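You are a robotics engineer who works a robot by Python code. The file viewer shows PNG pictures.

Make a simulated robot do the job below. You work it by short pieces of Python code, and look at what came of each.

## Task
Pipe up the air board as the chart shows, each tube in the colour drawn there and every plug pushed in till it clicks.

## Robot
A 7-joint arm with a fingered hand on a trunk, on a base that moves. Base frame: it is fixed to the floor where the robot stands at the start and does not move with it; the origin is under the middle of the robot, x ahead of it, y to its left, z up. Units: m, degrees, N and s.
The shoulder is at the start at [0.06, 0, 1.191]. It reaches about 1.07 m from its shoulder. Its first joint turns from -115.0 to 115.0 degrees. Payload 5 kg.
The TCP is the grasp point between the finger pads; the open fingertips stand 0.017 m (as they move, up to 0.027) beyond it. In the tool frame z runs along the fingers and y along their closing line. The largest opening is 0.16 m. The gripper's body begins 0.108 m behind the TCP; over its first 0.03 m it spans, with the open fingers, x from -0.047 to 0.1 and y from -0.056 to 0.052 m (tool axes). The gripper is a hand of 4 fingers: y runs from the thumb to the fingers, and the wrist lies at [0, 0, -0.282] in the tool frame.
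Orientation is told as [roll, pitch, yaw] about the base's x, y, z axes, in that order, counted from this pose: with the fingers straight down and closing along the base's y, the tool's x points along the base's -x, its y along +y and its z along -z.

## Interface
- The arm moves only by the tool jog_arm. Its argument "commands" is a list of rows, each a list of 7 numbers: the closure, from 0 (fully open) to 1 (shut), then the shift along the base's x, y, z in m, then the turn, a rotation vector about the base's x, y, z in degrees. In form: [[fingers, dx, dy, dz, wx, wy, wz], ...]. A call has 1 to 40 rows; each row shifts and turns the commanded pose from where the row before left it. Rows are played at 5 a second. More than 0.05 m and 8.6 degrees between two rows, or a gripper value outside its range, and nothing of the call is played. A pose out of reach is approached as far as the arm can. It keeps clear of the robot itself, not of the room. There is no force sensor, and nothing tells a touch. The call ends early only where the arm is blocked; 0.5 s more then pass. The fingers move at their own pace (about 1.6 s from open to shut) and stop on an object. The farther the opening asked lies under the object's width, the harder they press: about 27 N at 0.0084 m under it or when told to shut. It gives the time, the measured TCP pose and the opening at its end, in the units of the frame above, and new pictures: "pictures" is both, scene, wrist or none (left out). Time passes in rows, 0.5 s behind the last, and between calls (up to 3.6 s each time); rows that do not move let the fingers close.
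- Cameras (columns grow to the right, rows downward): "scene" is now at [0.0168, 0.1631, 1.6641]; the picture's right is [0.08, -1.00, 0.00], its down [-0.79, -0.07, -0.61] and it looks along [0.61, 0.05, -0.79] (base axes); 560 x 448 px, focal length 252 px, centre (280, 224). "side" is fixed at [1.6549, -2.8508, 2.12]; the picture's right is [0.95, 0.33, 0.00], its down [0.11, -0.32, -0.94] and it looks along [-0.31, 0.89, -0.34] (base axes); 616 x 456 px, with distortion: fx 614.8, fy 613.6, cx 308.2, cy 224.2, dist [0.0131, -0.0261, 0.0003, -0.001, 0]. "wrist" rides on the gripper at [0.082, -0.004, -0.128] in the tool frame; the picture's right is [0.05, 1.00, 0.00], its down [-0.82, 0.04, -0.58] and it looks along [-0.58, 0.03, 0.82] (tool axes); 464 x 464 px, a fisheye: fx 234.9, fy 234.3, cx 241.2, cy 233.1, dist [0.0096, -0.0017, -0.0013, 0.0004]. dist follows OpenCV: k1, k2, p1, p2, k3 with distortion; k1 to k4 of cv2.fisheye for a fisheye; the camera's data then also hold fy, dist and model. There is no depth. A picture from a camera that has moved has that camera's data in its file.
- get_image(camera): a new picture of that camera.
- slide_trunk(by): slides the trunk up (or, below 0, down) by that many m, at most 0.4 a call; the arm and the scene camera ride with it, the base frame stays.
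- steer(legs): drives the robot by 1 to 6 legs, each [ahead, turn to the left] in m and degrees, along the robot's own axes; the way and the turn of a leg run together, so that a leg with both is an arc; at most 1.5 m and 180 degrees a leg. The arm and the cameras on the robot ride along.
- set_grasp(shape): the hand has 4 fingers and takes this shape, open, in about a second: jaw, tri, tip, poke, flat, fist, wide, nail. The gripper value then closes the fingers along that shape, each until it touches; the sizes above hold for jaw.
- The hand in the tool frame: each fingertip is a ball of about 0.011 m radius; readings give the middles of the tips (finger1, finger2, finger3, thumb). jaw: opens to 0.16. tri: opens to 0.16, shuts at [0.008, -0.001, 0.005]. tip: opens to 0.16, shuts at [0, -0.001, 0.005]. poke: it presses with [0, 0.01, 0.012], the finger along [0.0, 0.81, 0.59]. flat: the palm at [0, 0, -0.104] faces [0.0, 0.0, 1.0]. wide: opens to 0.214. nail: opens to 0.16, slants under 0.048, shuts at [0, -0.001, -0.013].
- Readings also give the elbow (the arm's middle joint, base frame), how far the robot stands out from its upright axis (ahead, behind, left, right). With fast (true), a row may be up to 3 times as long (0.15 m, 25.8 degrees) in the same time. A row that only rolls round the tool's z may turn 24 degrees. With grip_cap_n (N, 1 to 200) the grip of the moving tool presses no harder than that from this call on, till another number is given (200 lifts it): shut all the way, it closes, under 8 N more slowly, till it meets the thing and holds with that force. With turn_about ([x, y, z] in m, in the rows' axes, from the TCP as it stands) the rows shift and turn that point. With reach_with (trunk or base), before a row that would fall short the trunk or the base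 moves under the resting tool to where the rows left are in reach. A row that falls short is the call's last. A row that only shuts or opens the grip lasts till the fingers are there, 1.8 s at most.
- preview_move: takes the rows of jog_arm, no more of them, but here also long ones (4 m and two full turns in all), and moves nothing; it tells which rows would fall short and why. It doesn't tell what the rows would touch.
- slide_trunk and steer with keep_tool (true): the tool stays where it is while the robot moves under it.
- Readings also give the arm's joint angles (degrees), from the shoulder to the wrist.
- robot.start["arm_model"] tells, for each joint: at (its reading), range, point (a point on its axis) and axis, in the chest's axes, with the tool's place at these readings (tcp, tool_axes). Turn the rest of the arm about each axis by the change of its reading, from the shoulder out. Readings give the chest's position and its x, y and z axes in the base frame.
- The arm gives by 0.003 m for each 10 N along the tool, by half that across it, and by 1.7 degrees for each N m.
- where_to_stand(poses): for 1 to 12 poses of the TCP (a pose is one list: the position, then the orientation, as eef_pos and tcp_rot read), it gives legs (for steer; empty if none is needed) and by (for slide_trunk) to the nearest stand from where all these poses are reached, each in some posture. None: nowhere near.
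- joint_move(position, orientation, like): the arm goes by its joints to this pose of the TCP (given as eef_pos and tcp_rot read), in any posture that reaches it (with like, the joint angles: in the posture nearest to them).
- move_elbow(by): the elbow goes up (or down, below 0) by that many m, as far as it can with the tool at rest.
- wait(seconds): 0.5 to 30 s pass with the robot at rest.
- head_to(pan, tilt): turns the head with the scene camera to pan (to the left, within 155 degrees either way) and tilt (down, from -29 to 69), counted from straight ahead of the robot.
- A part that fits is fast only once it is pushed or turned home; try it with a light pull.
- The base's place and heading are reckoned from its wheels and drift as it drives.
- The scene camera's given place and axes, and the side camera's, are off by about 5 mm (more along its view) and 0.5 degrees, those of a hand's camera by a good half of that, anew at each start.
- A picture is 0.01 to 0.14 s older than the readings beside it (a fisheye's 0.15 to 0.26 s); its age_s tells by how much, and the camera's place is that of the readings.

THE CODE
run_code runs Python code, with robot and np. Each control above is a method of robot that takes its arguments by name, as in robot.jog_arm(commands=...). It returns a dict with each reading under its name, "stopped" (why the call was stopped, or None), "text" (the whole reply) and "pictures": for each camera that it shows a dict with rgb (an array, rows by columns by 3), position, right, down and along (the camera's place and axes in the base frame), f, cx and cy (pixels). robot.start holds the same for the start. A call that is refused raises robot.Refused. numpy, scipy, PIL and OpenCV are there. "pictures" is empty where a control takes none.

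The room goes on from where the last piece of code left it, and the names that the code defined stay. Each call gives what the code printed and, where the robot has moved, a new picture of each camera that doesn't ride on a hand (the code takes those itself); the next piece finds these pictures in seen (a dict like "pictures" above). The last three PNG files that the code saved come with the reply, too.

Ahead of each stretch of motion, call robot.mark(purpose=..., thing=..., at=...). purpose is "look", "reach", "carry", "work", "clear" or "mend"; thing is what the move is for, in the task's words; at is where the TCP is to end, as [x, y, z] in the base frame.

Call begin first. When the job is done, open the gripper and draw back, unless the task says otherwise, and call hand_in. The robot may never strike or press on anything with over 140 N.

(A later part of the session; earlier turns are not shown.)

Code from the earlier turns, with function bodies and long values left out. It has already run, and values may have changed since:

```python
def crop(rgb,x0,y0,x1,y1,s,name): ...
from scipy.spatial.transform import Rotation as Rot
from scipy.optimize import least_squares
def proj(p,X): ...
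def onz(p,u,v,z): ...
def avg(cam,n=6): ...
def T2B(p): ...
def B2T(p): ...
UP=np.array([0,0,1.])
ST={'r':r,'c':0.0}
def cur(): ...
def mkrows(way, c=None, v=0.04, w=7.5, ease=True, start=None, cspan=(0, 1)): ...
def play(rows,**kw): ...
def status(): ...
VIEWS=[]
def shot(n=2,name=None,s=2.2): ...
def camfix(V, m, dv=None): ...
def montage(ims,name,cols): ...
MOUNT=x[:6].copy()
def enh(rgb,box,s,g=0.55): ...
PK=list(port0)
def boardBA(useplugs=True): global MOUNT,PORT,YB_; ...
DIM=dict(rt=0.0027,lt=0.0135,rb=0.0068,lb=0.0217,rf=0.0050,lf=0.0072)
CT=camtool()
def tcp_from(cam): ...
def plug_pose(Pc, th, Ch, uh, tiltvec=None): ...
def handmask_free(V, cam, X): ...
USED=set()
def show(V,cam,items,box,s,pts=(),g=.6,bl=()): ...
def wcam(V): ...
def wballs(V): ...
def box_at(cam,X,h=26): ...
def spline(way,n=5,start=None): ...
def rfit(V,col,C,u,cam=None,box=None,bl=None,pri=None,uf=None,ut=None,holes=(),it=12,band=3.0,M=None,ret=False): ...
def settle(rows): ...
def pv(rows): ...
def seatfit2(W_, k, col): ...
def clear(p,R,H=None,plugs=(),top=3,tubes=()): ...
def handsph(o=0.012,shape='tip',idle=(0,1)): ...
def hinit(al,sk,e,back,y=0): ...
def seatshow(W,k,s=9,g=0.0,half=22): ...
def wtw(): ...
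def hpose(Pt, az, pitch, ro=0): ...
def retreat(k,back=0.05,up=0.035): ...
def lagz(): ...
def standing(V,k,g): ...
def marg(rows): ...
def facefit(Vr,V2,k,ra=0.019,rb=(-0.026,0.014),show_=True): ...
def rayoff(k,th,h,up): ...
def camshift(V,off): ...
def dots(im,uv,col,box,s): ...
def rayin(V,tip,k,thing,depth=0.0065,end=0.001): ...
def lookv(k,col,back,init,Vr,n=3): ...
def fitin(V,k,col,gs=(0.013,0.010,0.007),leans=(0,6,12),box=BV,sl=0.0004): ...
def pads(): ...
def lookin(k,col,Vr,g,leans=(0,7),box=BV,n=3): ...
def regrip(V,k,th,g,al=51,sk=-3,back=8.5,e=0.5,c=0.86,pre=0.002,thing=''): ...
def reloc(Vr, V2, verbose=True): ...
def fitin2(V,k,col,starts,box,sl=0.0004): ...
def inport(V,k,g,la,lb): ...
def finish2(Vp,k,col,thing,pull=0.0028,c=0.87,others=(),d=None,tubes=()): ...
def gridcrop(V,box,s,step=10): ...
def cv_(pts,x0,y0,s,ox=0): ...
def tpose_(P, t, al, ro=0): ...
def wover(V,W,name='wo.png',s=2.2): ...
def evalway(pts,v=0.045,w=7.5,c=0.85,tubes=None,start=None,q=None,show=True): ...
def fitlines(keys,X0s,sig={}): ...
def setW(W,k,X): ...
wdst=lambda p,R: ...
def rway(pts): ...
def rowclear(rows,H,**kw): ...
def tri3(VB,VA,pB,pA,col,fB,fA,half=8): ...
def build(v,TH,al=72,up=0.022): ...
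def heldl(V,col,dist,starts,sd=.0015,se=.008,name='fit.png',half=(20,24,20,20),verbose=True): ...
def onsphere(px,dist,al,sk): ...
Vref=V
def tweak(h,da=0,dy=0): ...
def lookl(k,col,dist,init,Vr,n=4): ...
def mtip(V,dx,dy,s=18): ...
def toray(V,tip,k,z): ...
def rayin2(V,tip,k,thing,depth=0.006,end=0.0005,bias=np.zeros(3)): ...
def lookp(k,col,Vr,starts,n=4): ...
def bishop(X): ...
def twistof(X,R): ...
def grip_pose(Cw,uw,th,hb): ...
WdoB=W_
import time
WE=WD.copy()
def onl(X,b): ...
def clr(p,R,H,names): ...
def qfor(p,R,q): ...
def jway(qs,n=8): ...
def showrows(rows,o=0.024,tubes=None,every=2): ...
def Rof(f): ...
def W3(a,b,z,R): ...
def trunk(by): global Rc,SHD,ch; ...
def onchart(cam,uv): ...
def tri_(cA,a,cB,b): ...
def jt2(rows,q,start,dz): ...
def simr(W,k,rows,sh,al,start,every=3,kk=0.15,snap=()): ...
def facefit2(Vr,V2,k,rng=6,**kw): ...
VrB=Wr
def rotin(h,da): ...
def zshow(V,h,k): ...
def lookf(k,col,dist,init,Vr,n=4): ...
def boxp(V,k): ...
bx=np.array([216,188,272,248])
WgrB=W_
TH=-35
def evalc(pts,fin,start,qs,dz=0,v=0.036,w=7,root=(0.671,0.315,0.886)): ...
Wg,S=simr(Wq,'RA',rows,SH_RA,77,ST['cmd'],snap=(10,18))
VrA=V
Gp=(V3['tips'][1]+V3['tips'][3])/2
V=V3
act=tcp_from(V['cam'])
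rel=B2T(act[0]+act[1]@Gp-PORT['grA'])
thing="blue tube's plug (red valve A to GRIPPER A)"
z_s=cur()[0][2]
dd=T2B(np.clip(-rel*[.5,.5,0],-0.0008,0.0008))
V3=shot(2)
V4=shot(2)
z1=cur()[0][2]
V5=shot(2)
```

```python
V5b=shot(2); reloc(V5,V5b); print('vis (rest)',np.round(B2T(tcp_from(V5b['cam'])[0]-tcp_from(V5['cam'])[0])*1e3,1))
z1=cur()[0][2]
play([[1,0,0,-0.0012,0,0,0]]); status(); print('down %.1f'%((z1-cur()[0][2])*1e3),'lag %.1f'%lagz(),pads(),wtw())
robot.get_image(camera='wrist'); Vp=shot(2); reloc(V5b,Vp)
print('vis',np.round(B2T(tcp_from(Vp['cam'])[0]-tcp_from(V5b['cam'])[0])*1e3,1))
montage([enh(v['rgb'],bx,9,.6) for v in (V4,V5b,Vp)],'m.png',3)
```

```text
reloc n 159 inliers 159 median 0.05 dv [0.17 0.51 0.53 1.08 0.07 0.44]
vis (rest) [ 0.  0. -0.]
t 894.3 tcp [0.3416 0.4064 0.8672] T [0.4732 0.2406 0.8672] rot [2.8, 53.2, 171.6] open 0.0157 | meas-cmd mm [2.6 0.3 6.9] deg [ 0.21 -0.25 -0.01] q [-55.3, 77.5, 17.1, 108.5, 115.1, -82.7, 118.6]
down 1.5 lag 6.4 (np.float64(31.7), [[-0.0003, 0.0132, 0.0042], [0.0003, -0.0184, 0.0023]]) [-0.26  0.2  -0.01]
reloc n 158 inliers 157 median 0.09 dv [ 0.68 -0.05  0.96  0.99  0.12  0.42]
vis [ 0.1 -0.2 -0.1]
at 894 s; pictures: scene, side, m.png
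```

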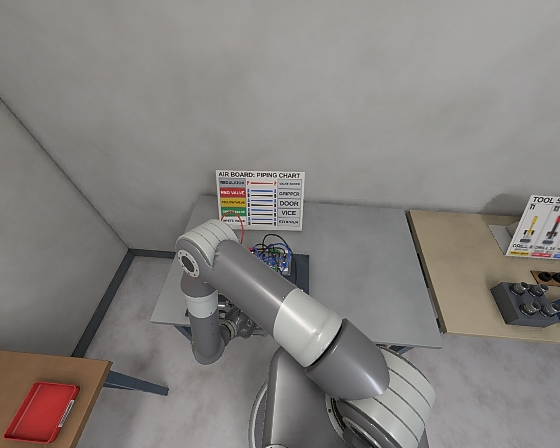

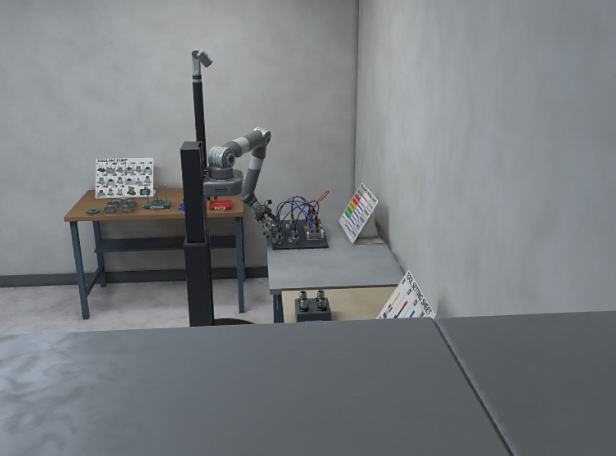

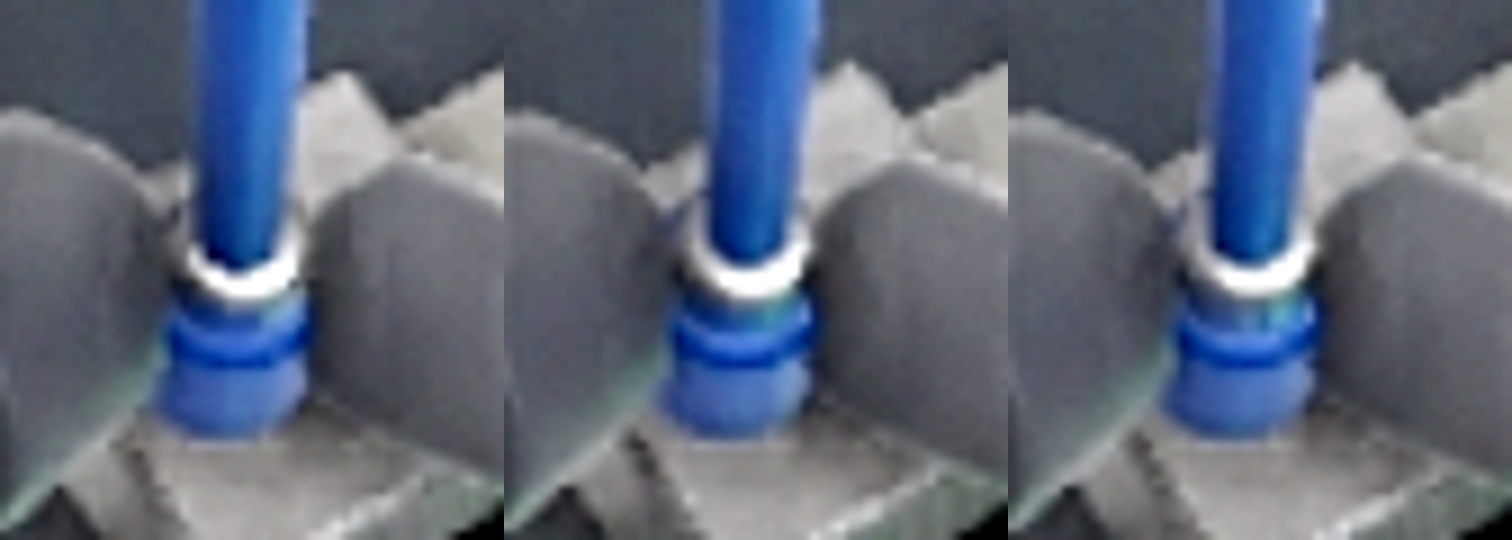

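```python
d=retreat('grA',back=0.055,up=0.025)
W_=finish2(Vp,'grA','b',thing,pull=0.003,others=[],d=d,c=0.80)
W_=shot(8); W_['cam']=wcam(W_); WgrA=W_; ims=[]
for k_,c_,Vr_ in (('grA','b',VrA),('grB','k',VrB),('doB','k',Vref)):
    Wc=dict(W_); Wc['h']=standing(Wc,k_,0); facefit2(Vr_,Wc,k_,show_=(k_=='grA')); seatfit2(Wc,k_,c_); ims.append(seatshow(Wc,k_,s=12,half=20))
montage(ims,'seat.png',3)
```

```text
retreat (2.6, 'plug grA', 'th0')
reloc n 152 inliers 133 median 0.14 dv [ 0.48  0.46 -1.76  0.92  0.11  0.35]
PULL rise enc 2.7 vis 1.2 lag -0.3
((8.1, 'plug grA', 'th0'), 0) every row is in reach
t 898.7 tcp [0.2985 0.4144 0.9272] T [0.4367 0.2648 0.9272] rot [2.9, 53.0, 171.8] open 0.0319 | meas-cmd mm [ 2.2 -0.2 -1.1] deg [ 0.18 -0.04  0.11] q [-57.8, 69.2, 21.4, 113.5, 123.5, -86.2, 118.0]
loc {} dv [0. 0. 0. 0. 0. 0.]
grA gap 4.3 lean [1.2 0.5] cost 307
coarse [ 0.8   1.5  -0.75]
face shift (a,b) mm [-0.21 -0.13] gain 1.00 rms 1.89 n 4681
grA gap 0.7 lean [1.5 0.2] cost 325
coarse [0.77 0.75 0.  ]
face shift (a,b) mm [ 0.42 -0.05] gain 1.07 rms 2.58 n 5588
grB gap -0.5 lean [ 0.7 -0.8] cost 509
coarse [0.68 0.75 0.  ]
face shift (a,b) mm [-0.12 -0.05] gain 0.84 rms 3.38 n 5094
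doB gap 0.2 lean [ 0.1 -0.9] cost 353
at 899 s; pictures: scene, side, w.png, face.png, seat.png
```

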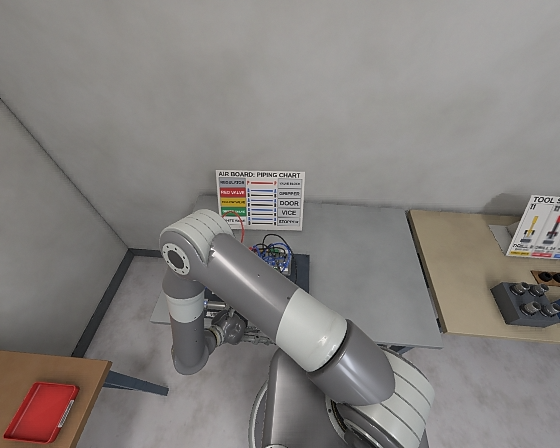

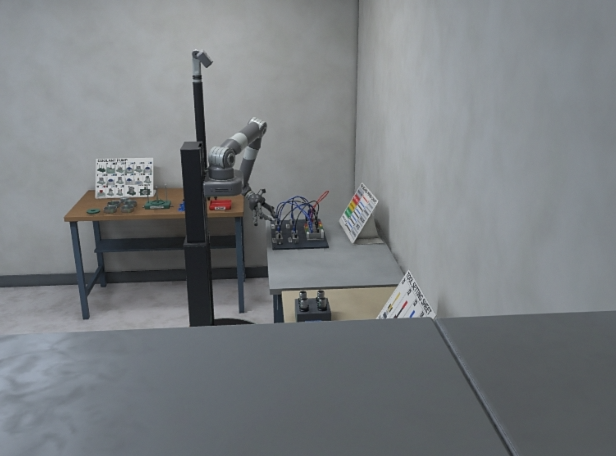

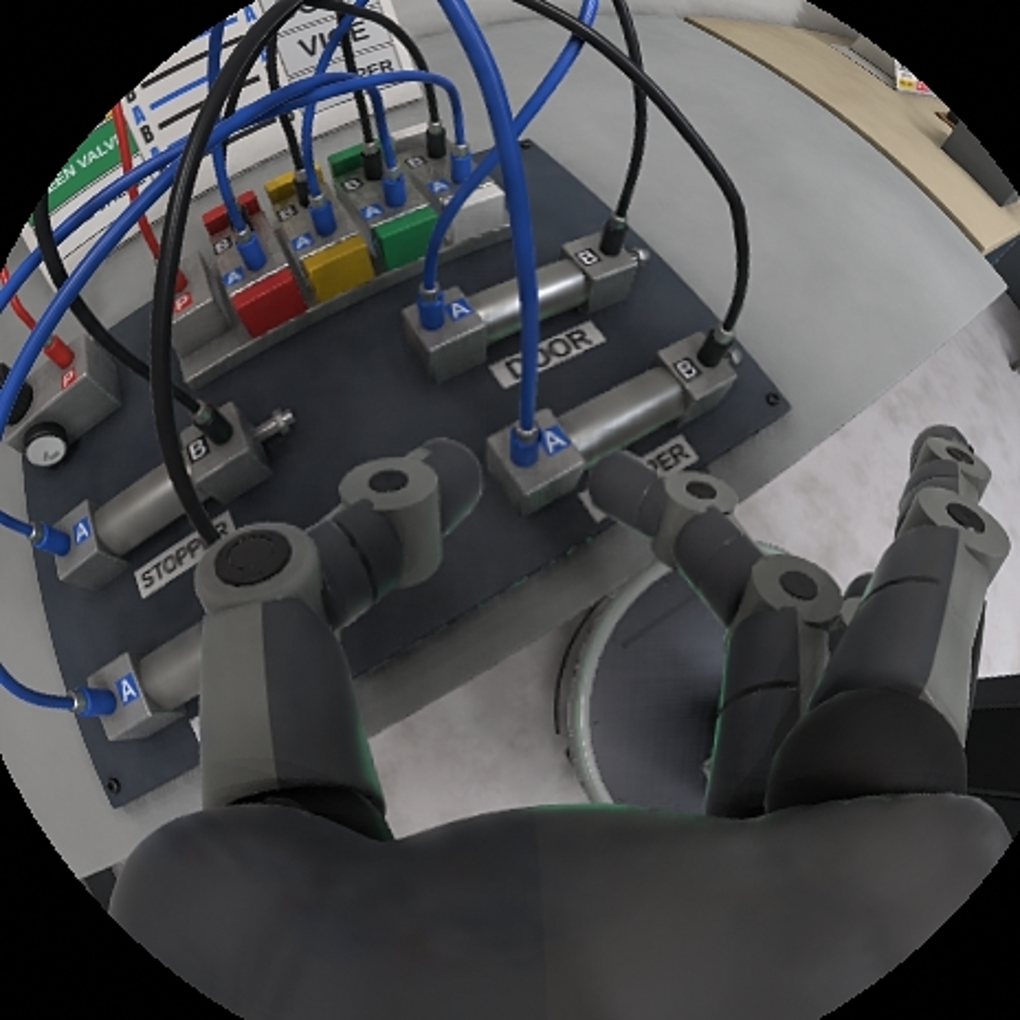

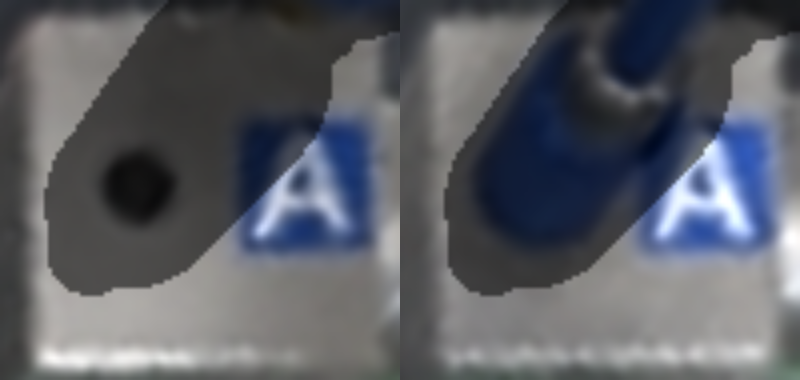

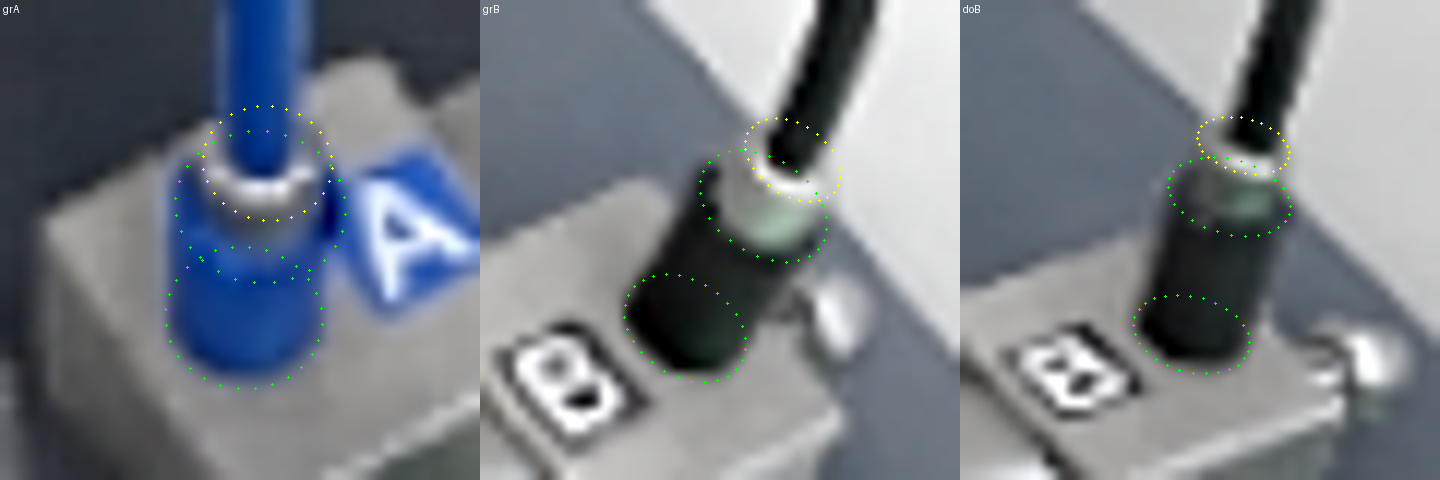

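```python
sc=avg('scene',1); print('left table corner',np.round(B2T(onz(sc,112,362,0.78)),2),np.round(B2T(onz(sc,80,446,0.78)),2))
WE.T['RA']=Wg.T['RA'].copy(); WE.plugged('RA','grA'); TW=WE.tubes()
for P,az,pit in (((0.34,0.31,0.95),158,158),((0.35,0.30,0.945),155,155)):
    E=hpose(np.array(P),az,pit,0); rows=settle(mkrows([E],c=0.0,v=0.016,w=5,cspan=(0.15,1)))
    p,R=ST['cmd']; cl=[]
    for row in rows:
        p=p+row[1:4]; R=Rot.from_rotvec(np.radians(row[4:7])).as_matrix()@R; cl.append(clear(p,R,handsph(0.16*(1-row[0])),top=1,plugs=USED,tubes=TW)[0])
    print(len(rows),cl,marg(rows),pv(rows),'wrist',np.round(B2T(p-R[:,2]*0.282),2))
    cm=dict(CT); cm['position']=p+R@CT['position']
    for k_ in ('right','down','along'): cm[k_]=R@CT[k_]
    print({k_:np.round(proj(cm,PORT[k_])).astype(int).tolist() for k_ in PK})
```

```text
left table corner [0.25 0.79 0.78] [0.01 0.77 0.78]
9 [(39.1, 'GB', 'thk2'), (49.0, 'GB', 'th1'), (53.5, 'GB', 'th0'), (54.0, 'GB', 'thn'), (57.1, 'GB', 'thn'), (66.5, 'GB', 'thn'), (80.5, 'GB', 'thn'), (88.3, 'GB', 'thn'), (88.3, 'GB', 'thn')] (array([ 29.8991,  80.3067, 125.6856,  33.9235,  24.2751,  61.5027,  43.6298]), np.float64(5.73353751499225e-05), array([ -82.1009,   74.6933,   18.7564,  106.6881,  139.7249, -102.4973,  128.3702]), array([0.2133, 0.3673, 1.4315])) every row is in reach wrist [0.09 0.41 1.06]
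{'regP': [101, 131], 'P': [146, 118], 'RB': [171, 108], 'RA': [174, 116], 'YB': [195, 104], 'YA': [199, 111], 'GB': [217, 100], 'GA': [223, 107], 'WB': [239, 97], 'WA': [245, 104], 'stA': [82, 180], 'stB': [152, 157], 'viA': [79, 225], 'viB': [160, 199], 'doA': [228, 139], 'doB': [291, 130], 'grA': [250, 175], 'grB': [320, 161]}
9 [(38.3, 'GB', 'thk2'), (46.9, 'GB', 'th1'), (52.3, 'GB', 'th0'), (51.5, 'GB', 'th0'), (52.3, 'GB', 'thn'), (56.7, 'GB', 'thn'), (65.9, 'GB', 'thn'), (70.6, 'GB', 'thn'), (70.6, 'GB', 'thn')] (array([ 33.6742,  81.3458, 125.6301,  33.8843,  26.1894,  64.5736,  44.4624]), np.float64(4.3195668465580383e-05), array([-78.3258,  73.6542,  19.7221, 108.1921, 137.8106, -99.4264, 127.5376]), array([0.2374, 0.3627, 1.4387])) every row is in reach wrist [0.11 0.41 1.07]
{'regP': [85, 132], 'P': [131, 116], 'RB': [157, 103], 'RA': [160, 112], 'YB': [181, 97], 'YA': [186, 105], 'GB': [204, 92], 'GA': [210, 100], 'WB': [226, 88], 'WA': [234, 96], 'stA': [68, 185], 'stB': [139, 157], 'viA': [67, 235], 'viB': [149, 202], 'doA': [217, 134], 'doB': [282, 121], 'grA': [242, 172], 'grB': [313, 154]}
at 899 s; pictures: scene, side
```

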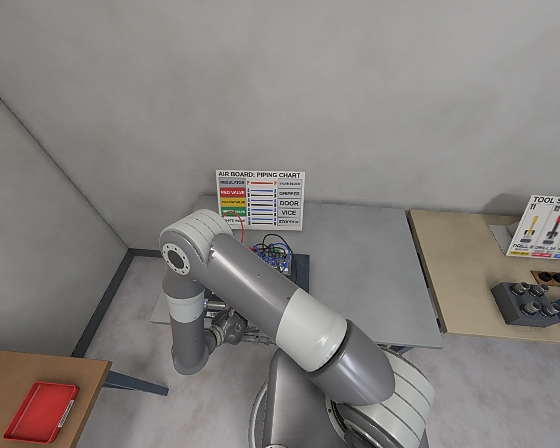

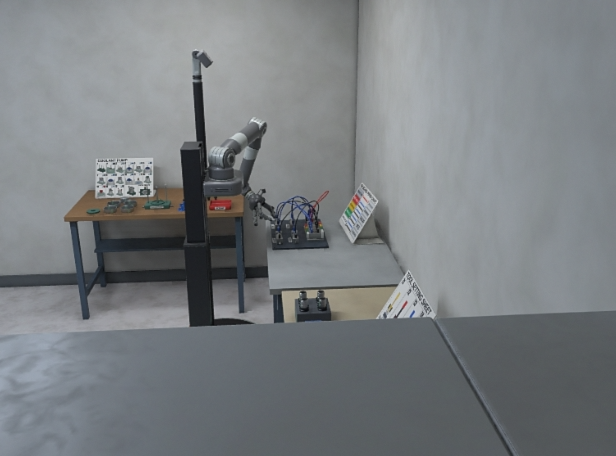

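```python
E=hpose(np.array([0.33,0.31,0.93]),158,161,0); rows=settle(mkrows([E],c=0.0,v=0.016,w=5,cspan=(0.15,1))); t=pv(rows); print(t)
if t.startswith('every'):
    robot.mark(purpose='clear',thing='air board',at=[float(x) for x in E[0]])
    play(rows); status(); robot.get_image(camera='wrist'); VZ=shot(10,'w.png')
    enh(VZ['rgb'],np.array([50,20,350,260]),5,.75).save('b.png')
```

```text
every row is in reach
t 901.2 tcp [0.1802 0.4124 0.9336] T [0.327  0.3092 0.9336] rot [0.1, 71.2, -179.0] open 0.1592 | meas-cmd mm [ 2.3 -0.8  2. ] deg [-0.03 -0.2  -0.09] q [-85.8, 79.6, 16.8, 101.4, 142.9, -104.6, 129.3]
at 901 s; pictures: scene, side, w.png, b.png
```

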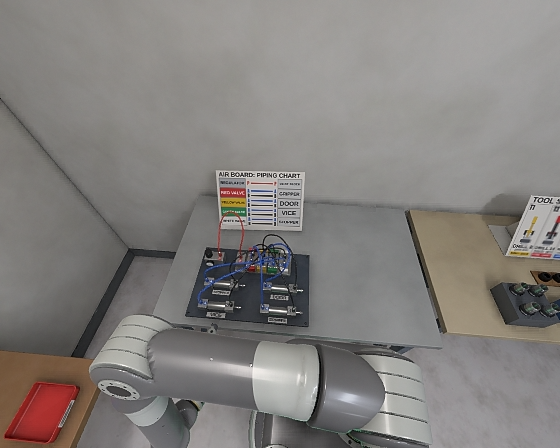

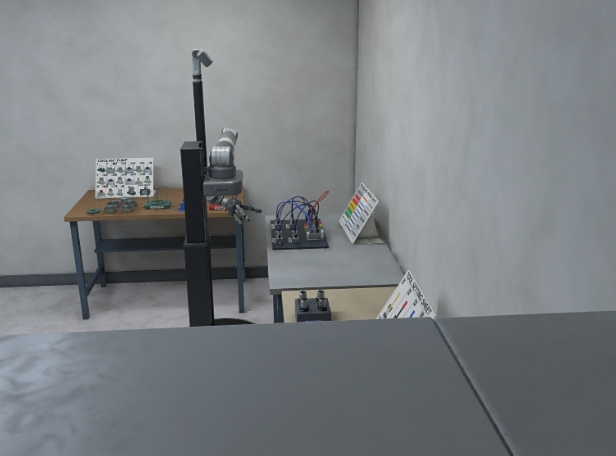

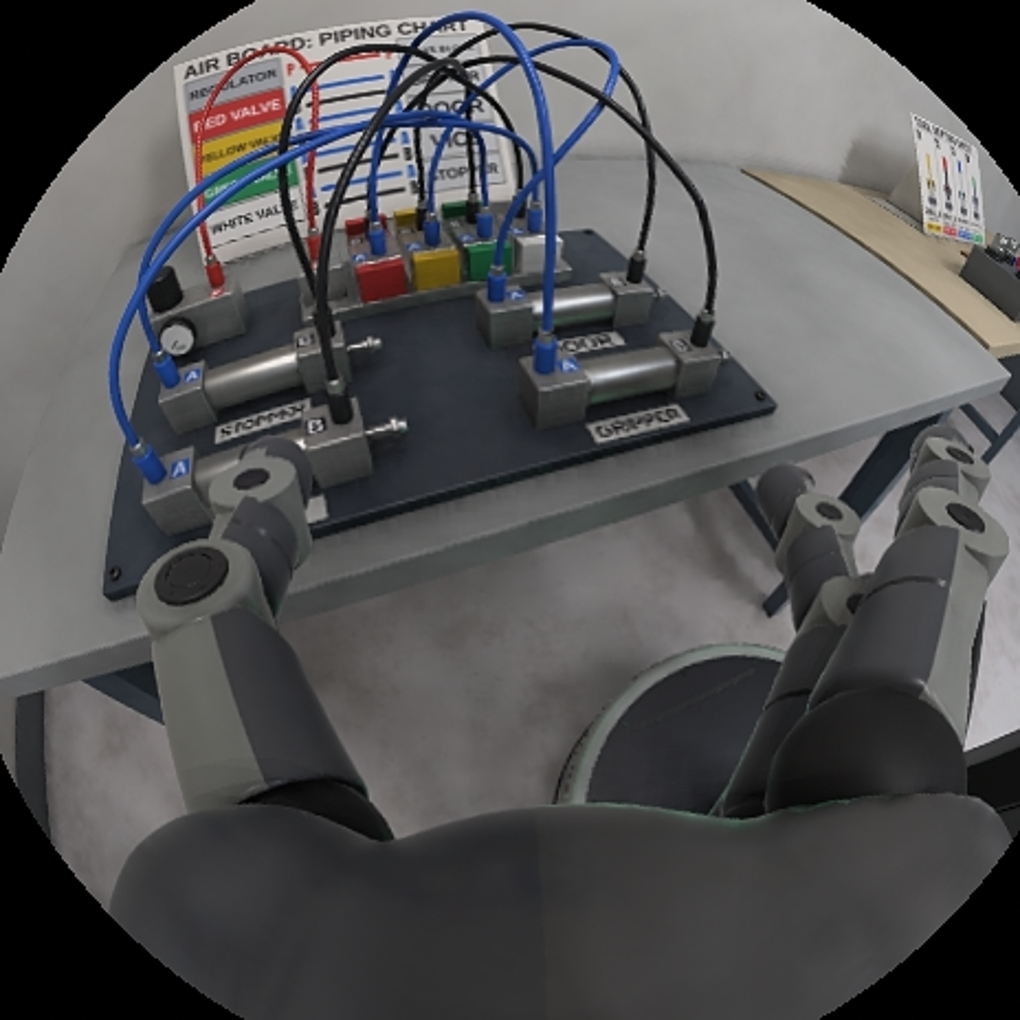

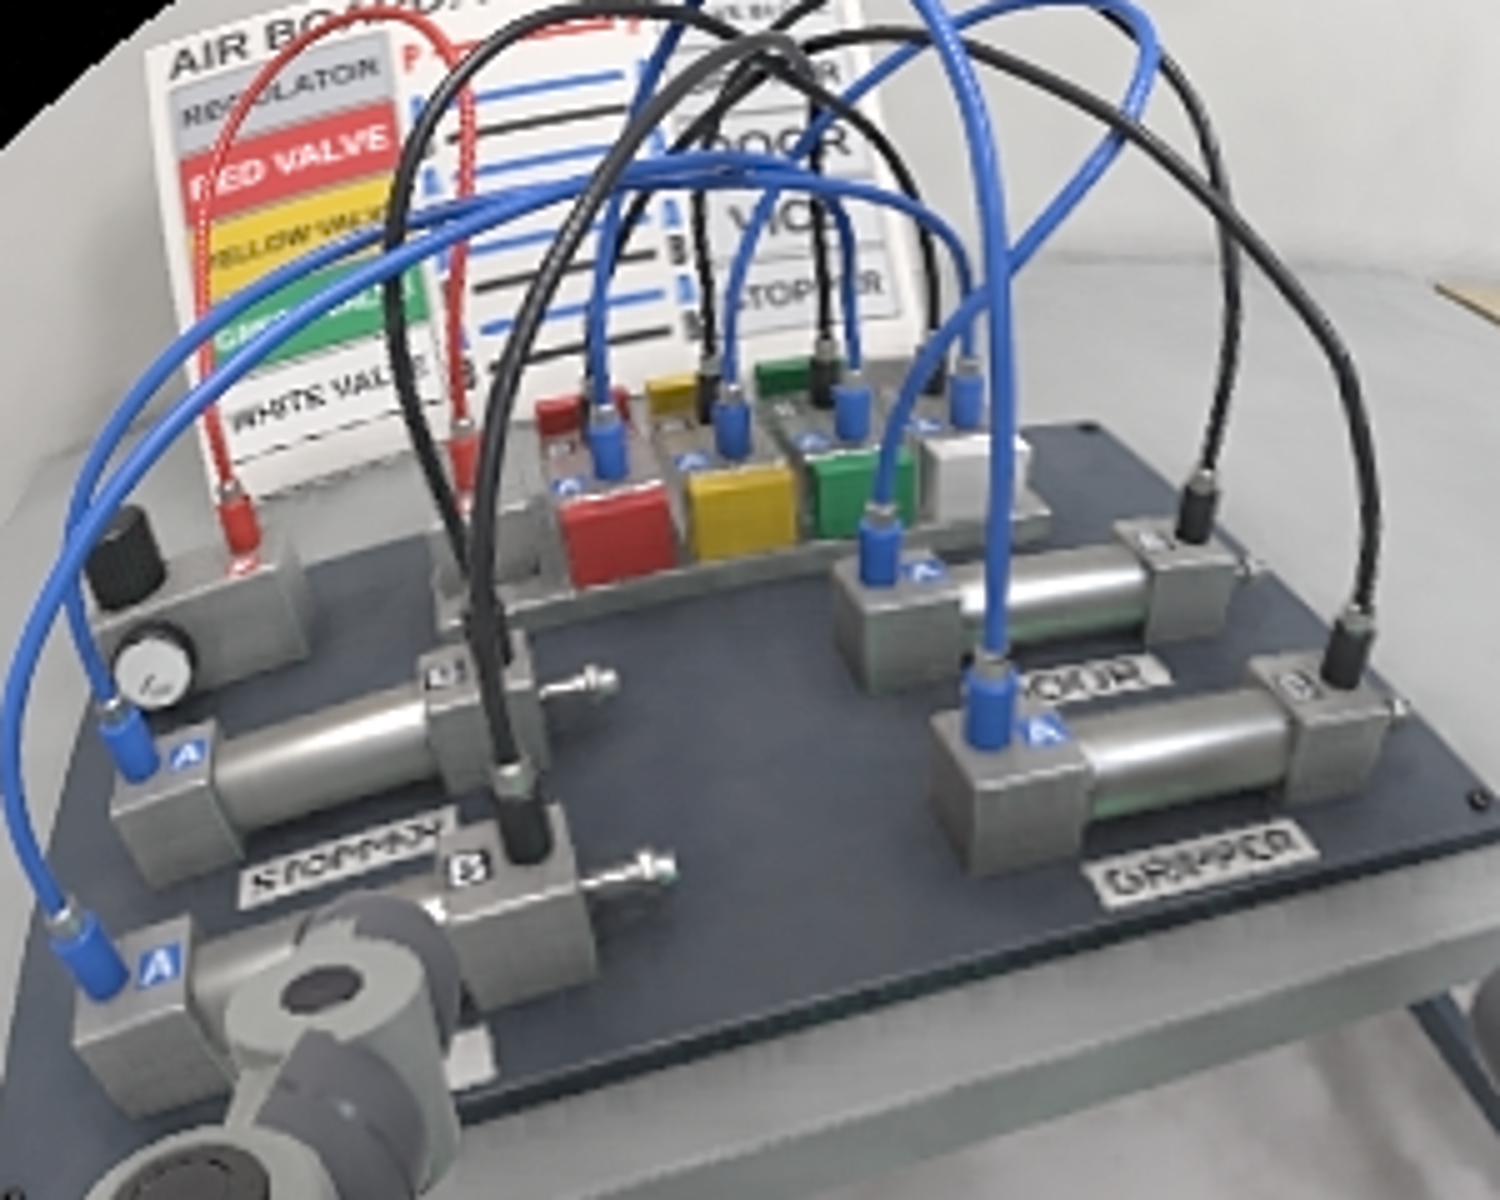

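```python
import io,contextlib
def colk(k): return 'r' if k in ('regP','P') else ('b' if k[-1]=='A' else 'k')
def allgaps(Vv,ks):
    Vv=dict(Vv); Vv['cam']=camfix(Vv,MOUNT); Vv['h']=standing(Vv,'grA',0); base=camfix(Vv,MOUNT)
    with contextlib.redirect_stdout(io.StringIO()): facefit2(VrA,Vv,'grA',show_=False)
    obs={}
    for k in ks:
        with contextlib.redirect_stdout(io.StringIO()):
            f=rfit(Vv,colk(k),PORT[k]+UP*DIM['lb']/2,-UP,cam=Vv['cam'],bl=wballs(Vv),pri=lambda c,v,k=k:np.r_[np.degrees(v[:2])/1.0,(np.linalg.norm(c-Vv['cam']['position'])-np.linalg.norm(PORT[k]+UP*DIM['lb']/2-Vv['cam']['position']))/.0003],box=box_at(Vv['cam'],PORT[k]+UP*.015,20),band=2.5)
        obs[k]=proj(Vv['cam'],f['C'])
    X=np.array([PORT[k]+UP*DIM['lb']/2 for k in ks]); UV=np.array([obs[k] for k in ks])
    def res(y): e=((proj(camfix(Vv,MOUNT,y),X)-UV)/.4).ravel(); return np.r_[e/(1+(e/2)**2)**.25,y/[3,3,3,.5,.5,.5]]
    s=least_squares(res,np.zeros(6)); cam=camfix(Vv,MOUNT,s.x); Vv['cam']=cam; out={}
    for k,x,uv in zip(ks,X,UV):
        j=proj(cam,x+UP*0.001)-proj(cam,x); out[k]=round(float((uv-proj(cam,x))@j/(j@j)),1)
    print(np.round(s.x,2),out); return Vv
VZc=allgaps(VZ,['regP','RA','YA','GA','WA','GB','stA','viA','viB','doA','doB','grA','grB'])
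Wgc=allgaps(WgrA,['regP','RA','YA','GA','WA','YB','GB','WB','stA','stB','viA','doA','doB','grA','grB'])
montage([seatshow(VZc,k_,s=9,half=14) for k_ in PK],'seat.png',6)
```

```text
[-3.61  1.73 -1.69 -0.13  0.02 -0.04] {'regP': 0.5, 'RA': 0.3, 'YA': -1.9, 'GA': 0.3, 'WA': -0.7, 'GB': -0.1, 'stA': -0.2, 'viA': 0.0, 'viB': 0.1, 'doA': -0.1, 'doB': 0.2, 'grA': 0.7, 'grB': -0.2}
[-2.03  0.43  1.46  0.02  0.07 -0.07] {'regP': -0.1, 'RA': 0.7, 'YA': 0.4, 'GA': -0.2, 'WA': -0.6, 'YB': 0.6, 'GB': 0.0, 'WB': -0.3, 'stA': -0.9, 'stB': -0.2, 'viA': 0.3, 'doA': -0.6, 'doB': 0.2, 'grA': 1.5, 'grB': -0.3}
at 901 s; pictures: seat.png
```

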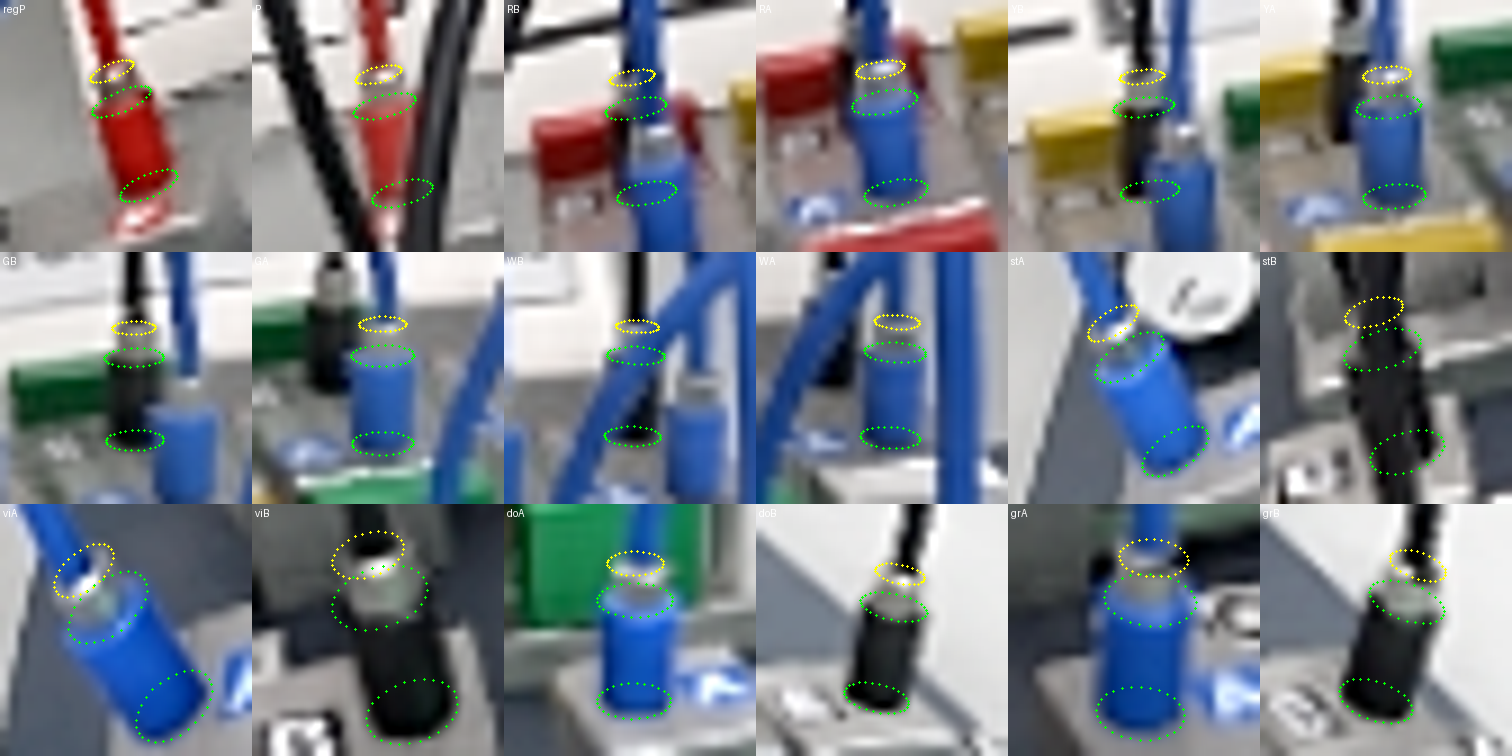

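```python
def allgaps2(Vv,ks,k0,Vr0):
    Vv=dict(Vv); Vv['cam']=camfix(Vv,MOUNT); Vv['h']=standing(Vv,k0,0)
    with contextlib.redirect_stdout(io.StringIO()): facefit2(Vr0,Vv,k0,show_=False)
    obs={}
    for k in ks:
        with contextlib.redirect_stdout(io.StringIO()):
            f=rfit(Vv,colk(k),PORT[k]+UP*DIM['lb']/2,-UP,cam=Vv['cam'],bl=wballs(Vv),pri=lambda c,v,k=k:np.r_[np.degrees(v[:2])/1.0,(np.linalg.norm(c-Vv['cam']['position'])-np.linalg.norm(PORT[k]+UP*DIM['lb']/2-Vv['cam']['position']))/.0003],box=box_at(Vv['cam'],PORT[k]+UP*.015,20),band=2.5)
        obs[k]=proj(Vv['cam'],f['C'])
    X=np.array([PORT[k]+UP*DIM['lb']/2 for k in ks]); UV=np.array([obs[k] for k in ks])
    def res(y): e=((proj(camfix(Vv,MOUNT,y),X)-UV)/.4).ravel(); return np.r_[e/(1+(e/2)**2)**.25,y/[3,3,3,.5,.5,.5]]
    s=least_squares(res,np.zeros(6)); cam=camfix(Vv,MOUNT,s.x); Vv['cam']=cam; out={}
    for k,x,uv in zip(ks,X,UV):
        j=proj(cam,x+UP*0.001)-proj(cam,x); out[k]=round(float((uv-proj(cam,x))@j/(j@j)),1)
    print(out); return Vv
Wb=allgaps2(WgrB,['P','RB','RA','YB','YA','GA','WA','stB','viB','doA','doB','grB'],'grB',VrB)
Wc=dict(VZ); Wc['cam']=camfix(VZ,MOUNT); Wc['h']=standing(Wc,'grA',0); facefit2(VrA,Wc,'grA',show_=False); seatfit2(Wc,'grA','b')
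montage([seatshow(Wb,'P',s=12,half=14),seatshow(Wb,'RB',s=12,half=14),seatshow(Wgc,'RB',s=12,half=14),seatshow(Wc,'grA',s=12,half=14)],'seat.png',4)
sc=avg('scene',6); crop(sc['rgb'],190,160,350,330,6,'sc.png')
```

```text
{'P': -0.2, 'RB': -0.8, 'RA': 1.5, 'YB': -0.1, 'YA': 0.8, 'GA': -0.5, 'WA': 0.1, 'stB': 0.1, 'viB': -0.2, 'doA': -0.9, 'doB': 0.5, 'grB': -0.1}
coarse [ 0.7   2.25 -3.  ]
face shift (a,b) mm [ 0.63 -0.27] gain 1.03 rms 3.05 n 4222
grA gap 1.3 lean [0.5 0.9] cost 470
at 901 s; pictures: seat.png, sc.png
```

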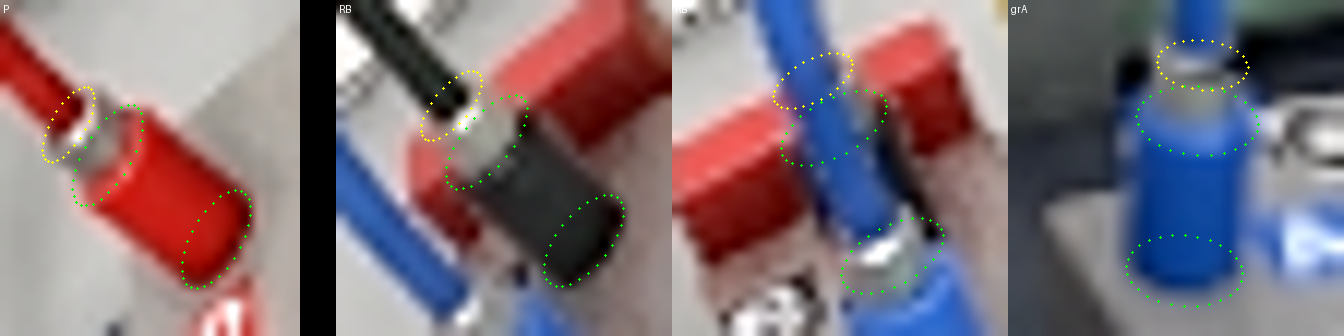

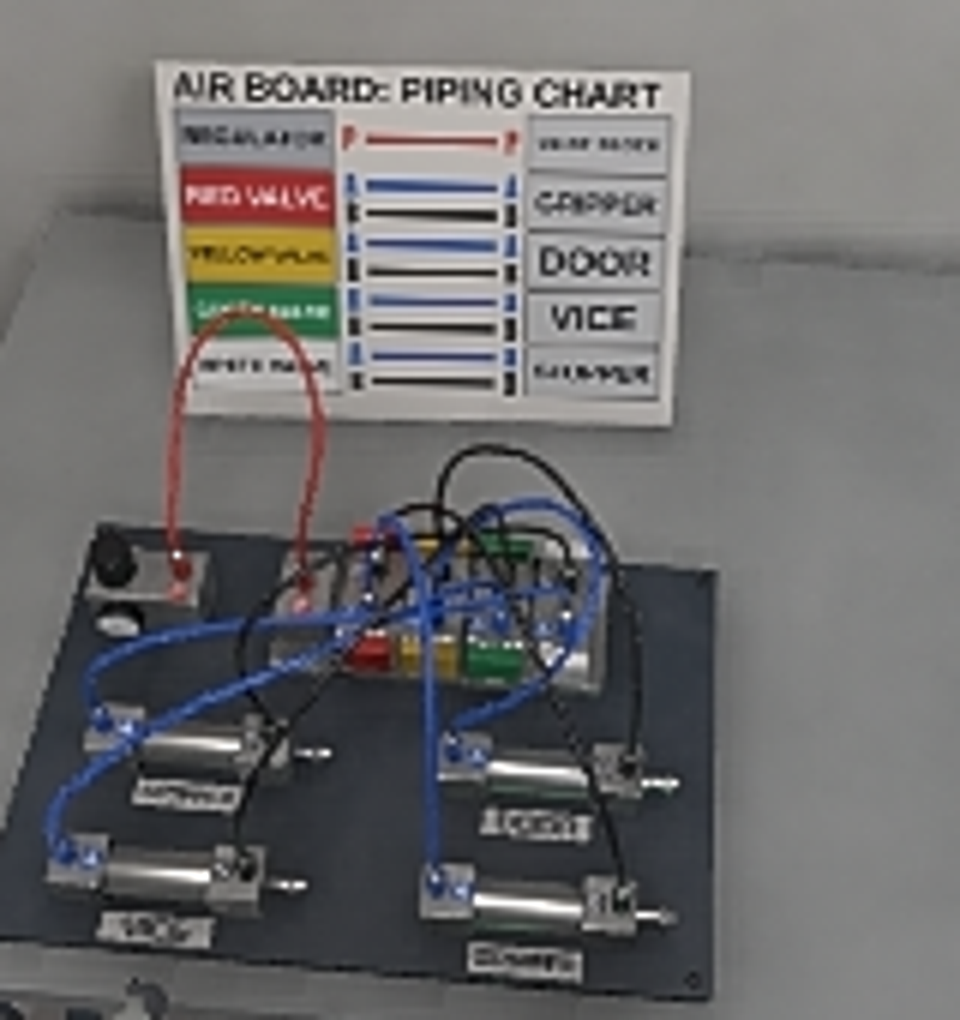

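```python
def refat(Vr,k0,k):
    V_=dict(Vr); c=dict(V_['cam']); c['position']=c['position']+PORT[k]-PORT[k0]; V_['cam']=c; return V_
VZ2=shot(16); ims=[]
for nm_,Vv in (('low',VZ2),('steep',WgrA)):
    for k in ('grA','doA','viA','stA'):
        Wc=dict(Vv); Wc['cam']=dict((VZc if nm_=='low' else Wgc)['cam']); Wc['h']=standing(Wc,k,0)
        off=facefit(refat(VrA,'grA',k),Wc,k,show_=False); camshift(Wc,off); print(nm_,end=' '); seatfit2(Wc,k,'b')
        if nm_=='low': ims.append(seatshow(Wc,k,s=14,half=16))
montage(ims,'seat.png',4)
montage([enh(VZ2['rgb'],box_at(VZc['cam'],PORT[k]+UP*0.005,22),14,.8) for k in ('grA','doA')],'b.png',2)
```

```text
face shift (a,b) mm [-0.62  0.4 ] gain 1.02 rms 2.98 n 4388
low grA gap 1.4 lean [0.2 0.8] cost 487
face shift (a,b) mm [-0.04  0.2 ] gain 1.15 rms 3.31 n 4379
low doA gap 0.1 lean [-1.3 -1.7] cost 335
face shift (a,b) mm [-0.22  1.26] gain 1.10 rms 2.75 n 3332
low viA gap -0.1 lean [-0.3 -0.5] cost 361
face shift (a,b) mm [-0.28  0.12] gain 1.03 rms 3.10 n 4311
low stA gap -0.1 lean [-0.2 -1. ] cost 465
face shift (a,b) mm [0.13 0.1 ] gain 1.03 rms 1.79 n 4880
steep grA gap 0.5 lean [1.8 0.1] cost 322
face shift (a,b) mm [-0.    0.09] gain 0.96 rms 2.08 n 4707
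steep doA gap -0.5 lean [-0.7 -1.3] cost 295
face shift (a,b) mm [0.13 1.  ] gain 0.83 rms 2.40 n 5079
steep viA gap -0.6 lean [ 0.1 -0.4] cost 710
face shift (a,b) mm [-0.51 -0.38] gain 0.89 rms 2.55 n 4594
steep stA gap -0.3 lean [-0.3 -0.6] cost 547
at 901 s; pictures: seat.png, b.png
```

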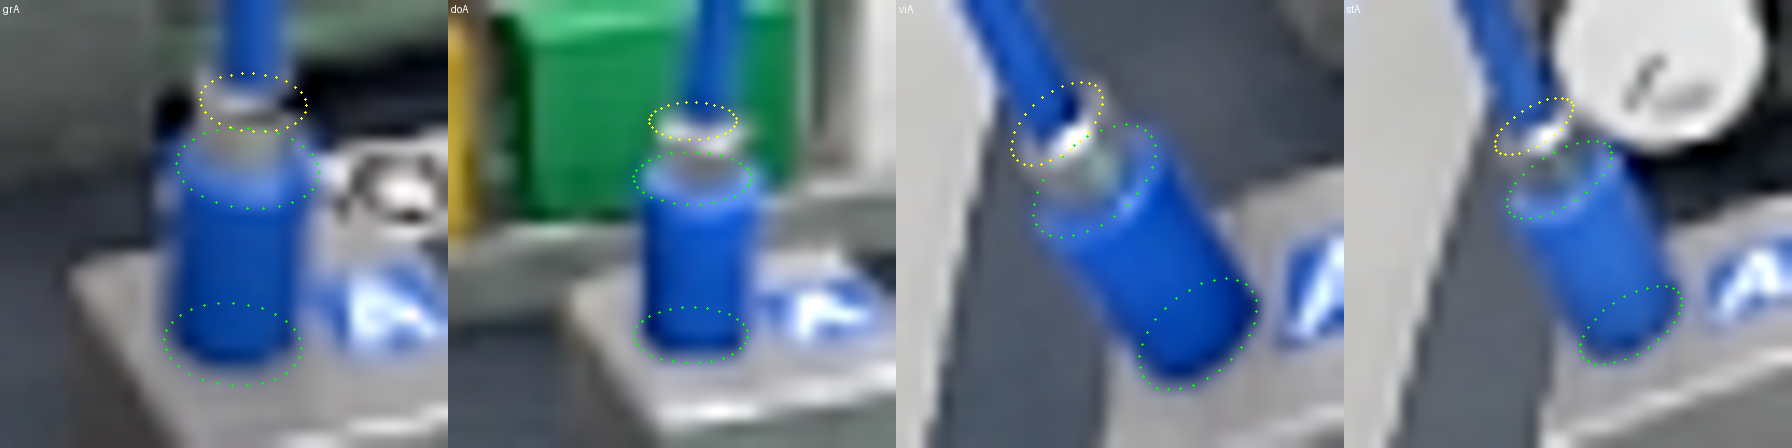

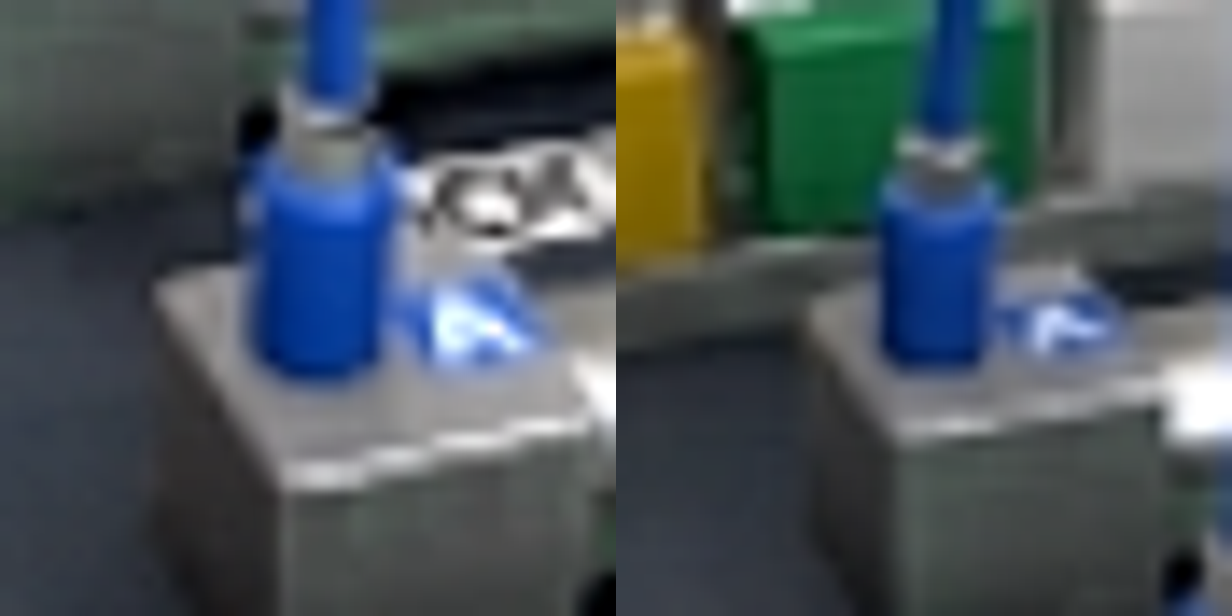

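```python
USED.discard('grA'); TWx=WE.tubes(skip=('RA',))
hb=hinit(52,-2,0.3,10.5,-1.0); p,R=plug_pose(PORT['grA']+UP*(0.0012+DIM['lb']/2),TH,*hb); offc=T2B(np.array([-0.0008,0.0008,0.0]))
pre=(p+offc-R[:,2]*0.045+UP*0.008,R)
rows=settle(mkrows(spline([pre,(p+offc,R)]),c=0.78,v=0.02,w=5,cspan=(0,.7)))
pp,RR=ST['cmd']; cl=[]
for row in rows:
    pp=pp+row[1:4]; RR=Rot.from_rotvec(np.radians(row[4:7])).as_matrix()@RR; cl.append(clear(pp,RR,handsph(0.16*(1-row[0])+0.004),top=1,plugs=USED|{'grA'},tubes=TW)[0])
print(len(rows),cl,marg(rows)[0]); t=pv(rows); print(t,B2T(p))
```

```text
12 [(85.5, 'GB', 'thn'), (68.1, 'GB', 'thn'), (54.3, 'GB', 'thn'), (47.0, 'GB', 'thn'), (43.6, 'GB', 'th0'), (37.9, 'GB', 'th1'), (27.5, 'GB', 'thk2'), (22.1, 'GB', 'th2'), (20.8, 'RA', 'th0'), (13.3, 'plug grA', 'th0'), (9.2, 'grAh', 'f2n'), (9.2, 'grAh', 'f2n')] [ 28.0601  76.2726 126.2765  35.095   22.8772  60.9443  43.243 ]
every row is in reach [0.4729 0.2405 0.8724]
at 901 s; pictures: scene, side
```

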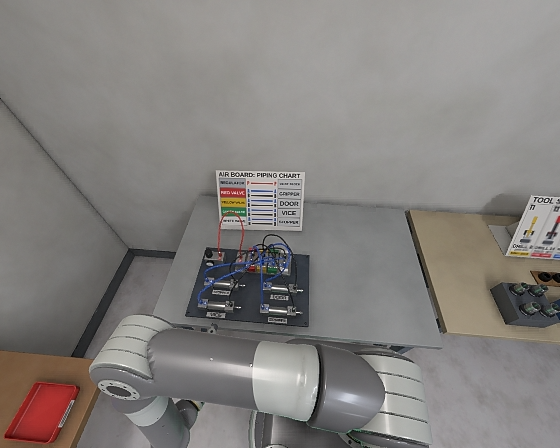

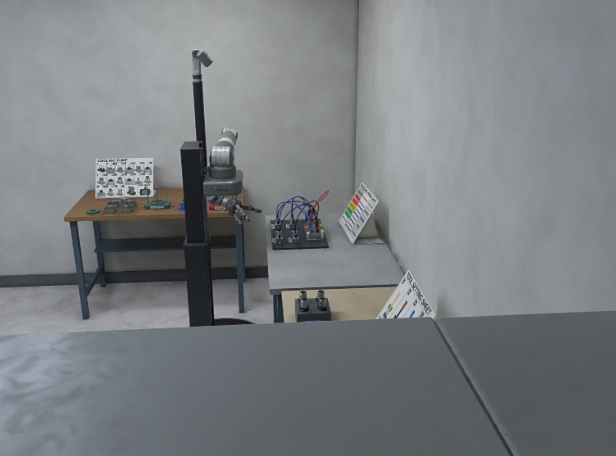

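```python
t0=time.time()
i0=[i for i,v in enumerate(VIEWS) if v is Vref][0]; cand=VIEWS[i0:]
sel=[]
for v in cand:
    e=B2T(v['eef'][0])
    if e[0]<0.6 and all(np.linalg.norm(e-B2T(w['eef'][0]))>0.012 or Rot.from_matrix(v['eef'][1]@w['eef'][1].T).magnitude()>0.1 for w in sel): sel.append(v)
print(len(sel),[np.round(B2T(v['eef'][0]),2).tolist() for v in sel])
idx={id(v):i for i,v in enumerate(VIEWS)}; iB=idx[id(WdoB)]; iG=idx[id(WgrB)]; iA=idx[id(WgrA)]
def plugobs2(v,cam,k):
    X=PORT[k]+UP*DIM['lb']/2; D=np.linalg.norm(X-cam['position'])
    with contextlib.redirect_stdout(io.StringIO()):
        pri=lambda c,u:np.r_[np.degrees(u[:2])/0.7,(np.linalg.norm(c-cam['position'])-D)/.0003]
        f=rfit(v,colk(k),X,-UP,cam=cam,bl=wballs(v),pri=pri,box=box_at(cam,PORT[k]+UP*.015,20),band=2.5)
    return proj(cam,f['C']),f['cost']/f['n']
OBS=[]
for v in sel:
    i=idx[id(v)]; ks=[k for k in PK if not((k=='doB' and i<iB) or (k=='grB' and i<iG) or (k=='grA' and i<iA))]
    cam=v['cam'] if v is not VZ and v is not VZ2 else VZc['cam']
    if v is WgrA: cam=Wgc['cam']
    if v is WgrB: cam=Wb['cam']
    o={}
    for k in ks:
        uv=proj(cam,PORT[k]+UP*0.012)
        if np.hypot(uv[0]-241,uv[1]-233)>245 or uv.min()<22 or uv.max()>440 or not handmask_free(v,cam,PORT[k]) or not handmask_free(v,cam,PORT[k]+UP*0.025): continue
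        try: o[k]=plugobs2(v,cam,k)
        except Exception as ex: pass
    OBS.append((v,cam,o))
print(time.time()-t0,[len(o) for _,_,o in OBS])
```

```text
21 [[0.57, 0.12, 0.99], [0.56, 0.12, 0.97], [0.55, 0.12, 0.96], [0.56, 0.12, 0.88], [0.57, 0.11, 0.88], [0.57, 0.12, 0.87], [0.53, 0.13, 0.93], [0.47, 0.12, 0.99], [0.47, 0.12, 0.97], [0.47, 0.12, 0.95], [0.48, 0.12, 0.88], [0.48, 0.12, 0.88], [0.48, 0.12, 0.87], [0.44, 0.14, 0.93], [0.47, 0.24, 0.95], [0.47, 0.25, 0.93], [0.47, 0.24, 0.92], [0.47, 0.24, 0.88], [0.47, 0.24, 0.87], [0.44, 0.26, 0.93], [0.33, 0.31, 0.93]]
Traceback (most recent call last):
  File "code687", line 18, in <module>
    cam=v['cam'] if v is not VZ and v is not VZ2 else VZc['cam']
        ~^^^^^^^
KeyError: 'cam'
at 901 s; pictures: none, as the robot has not moved
```

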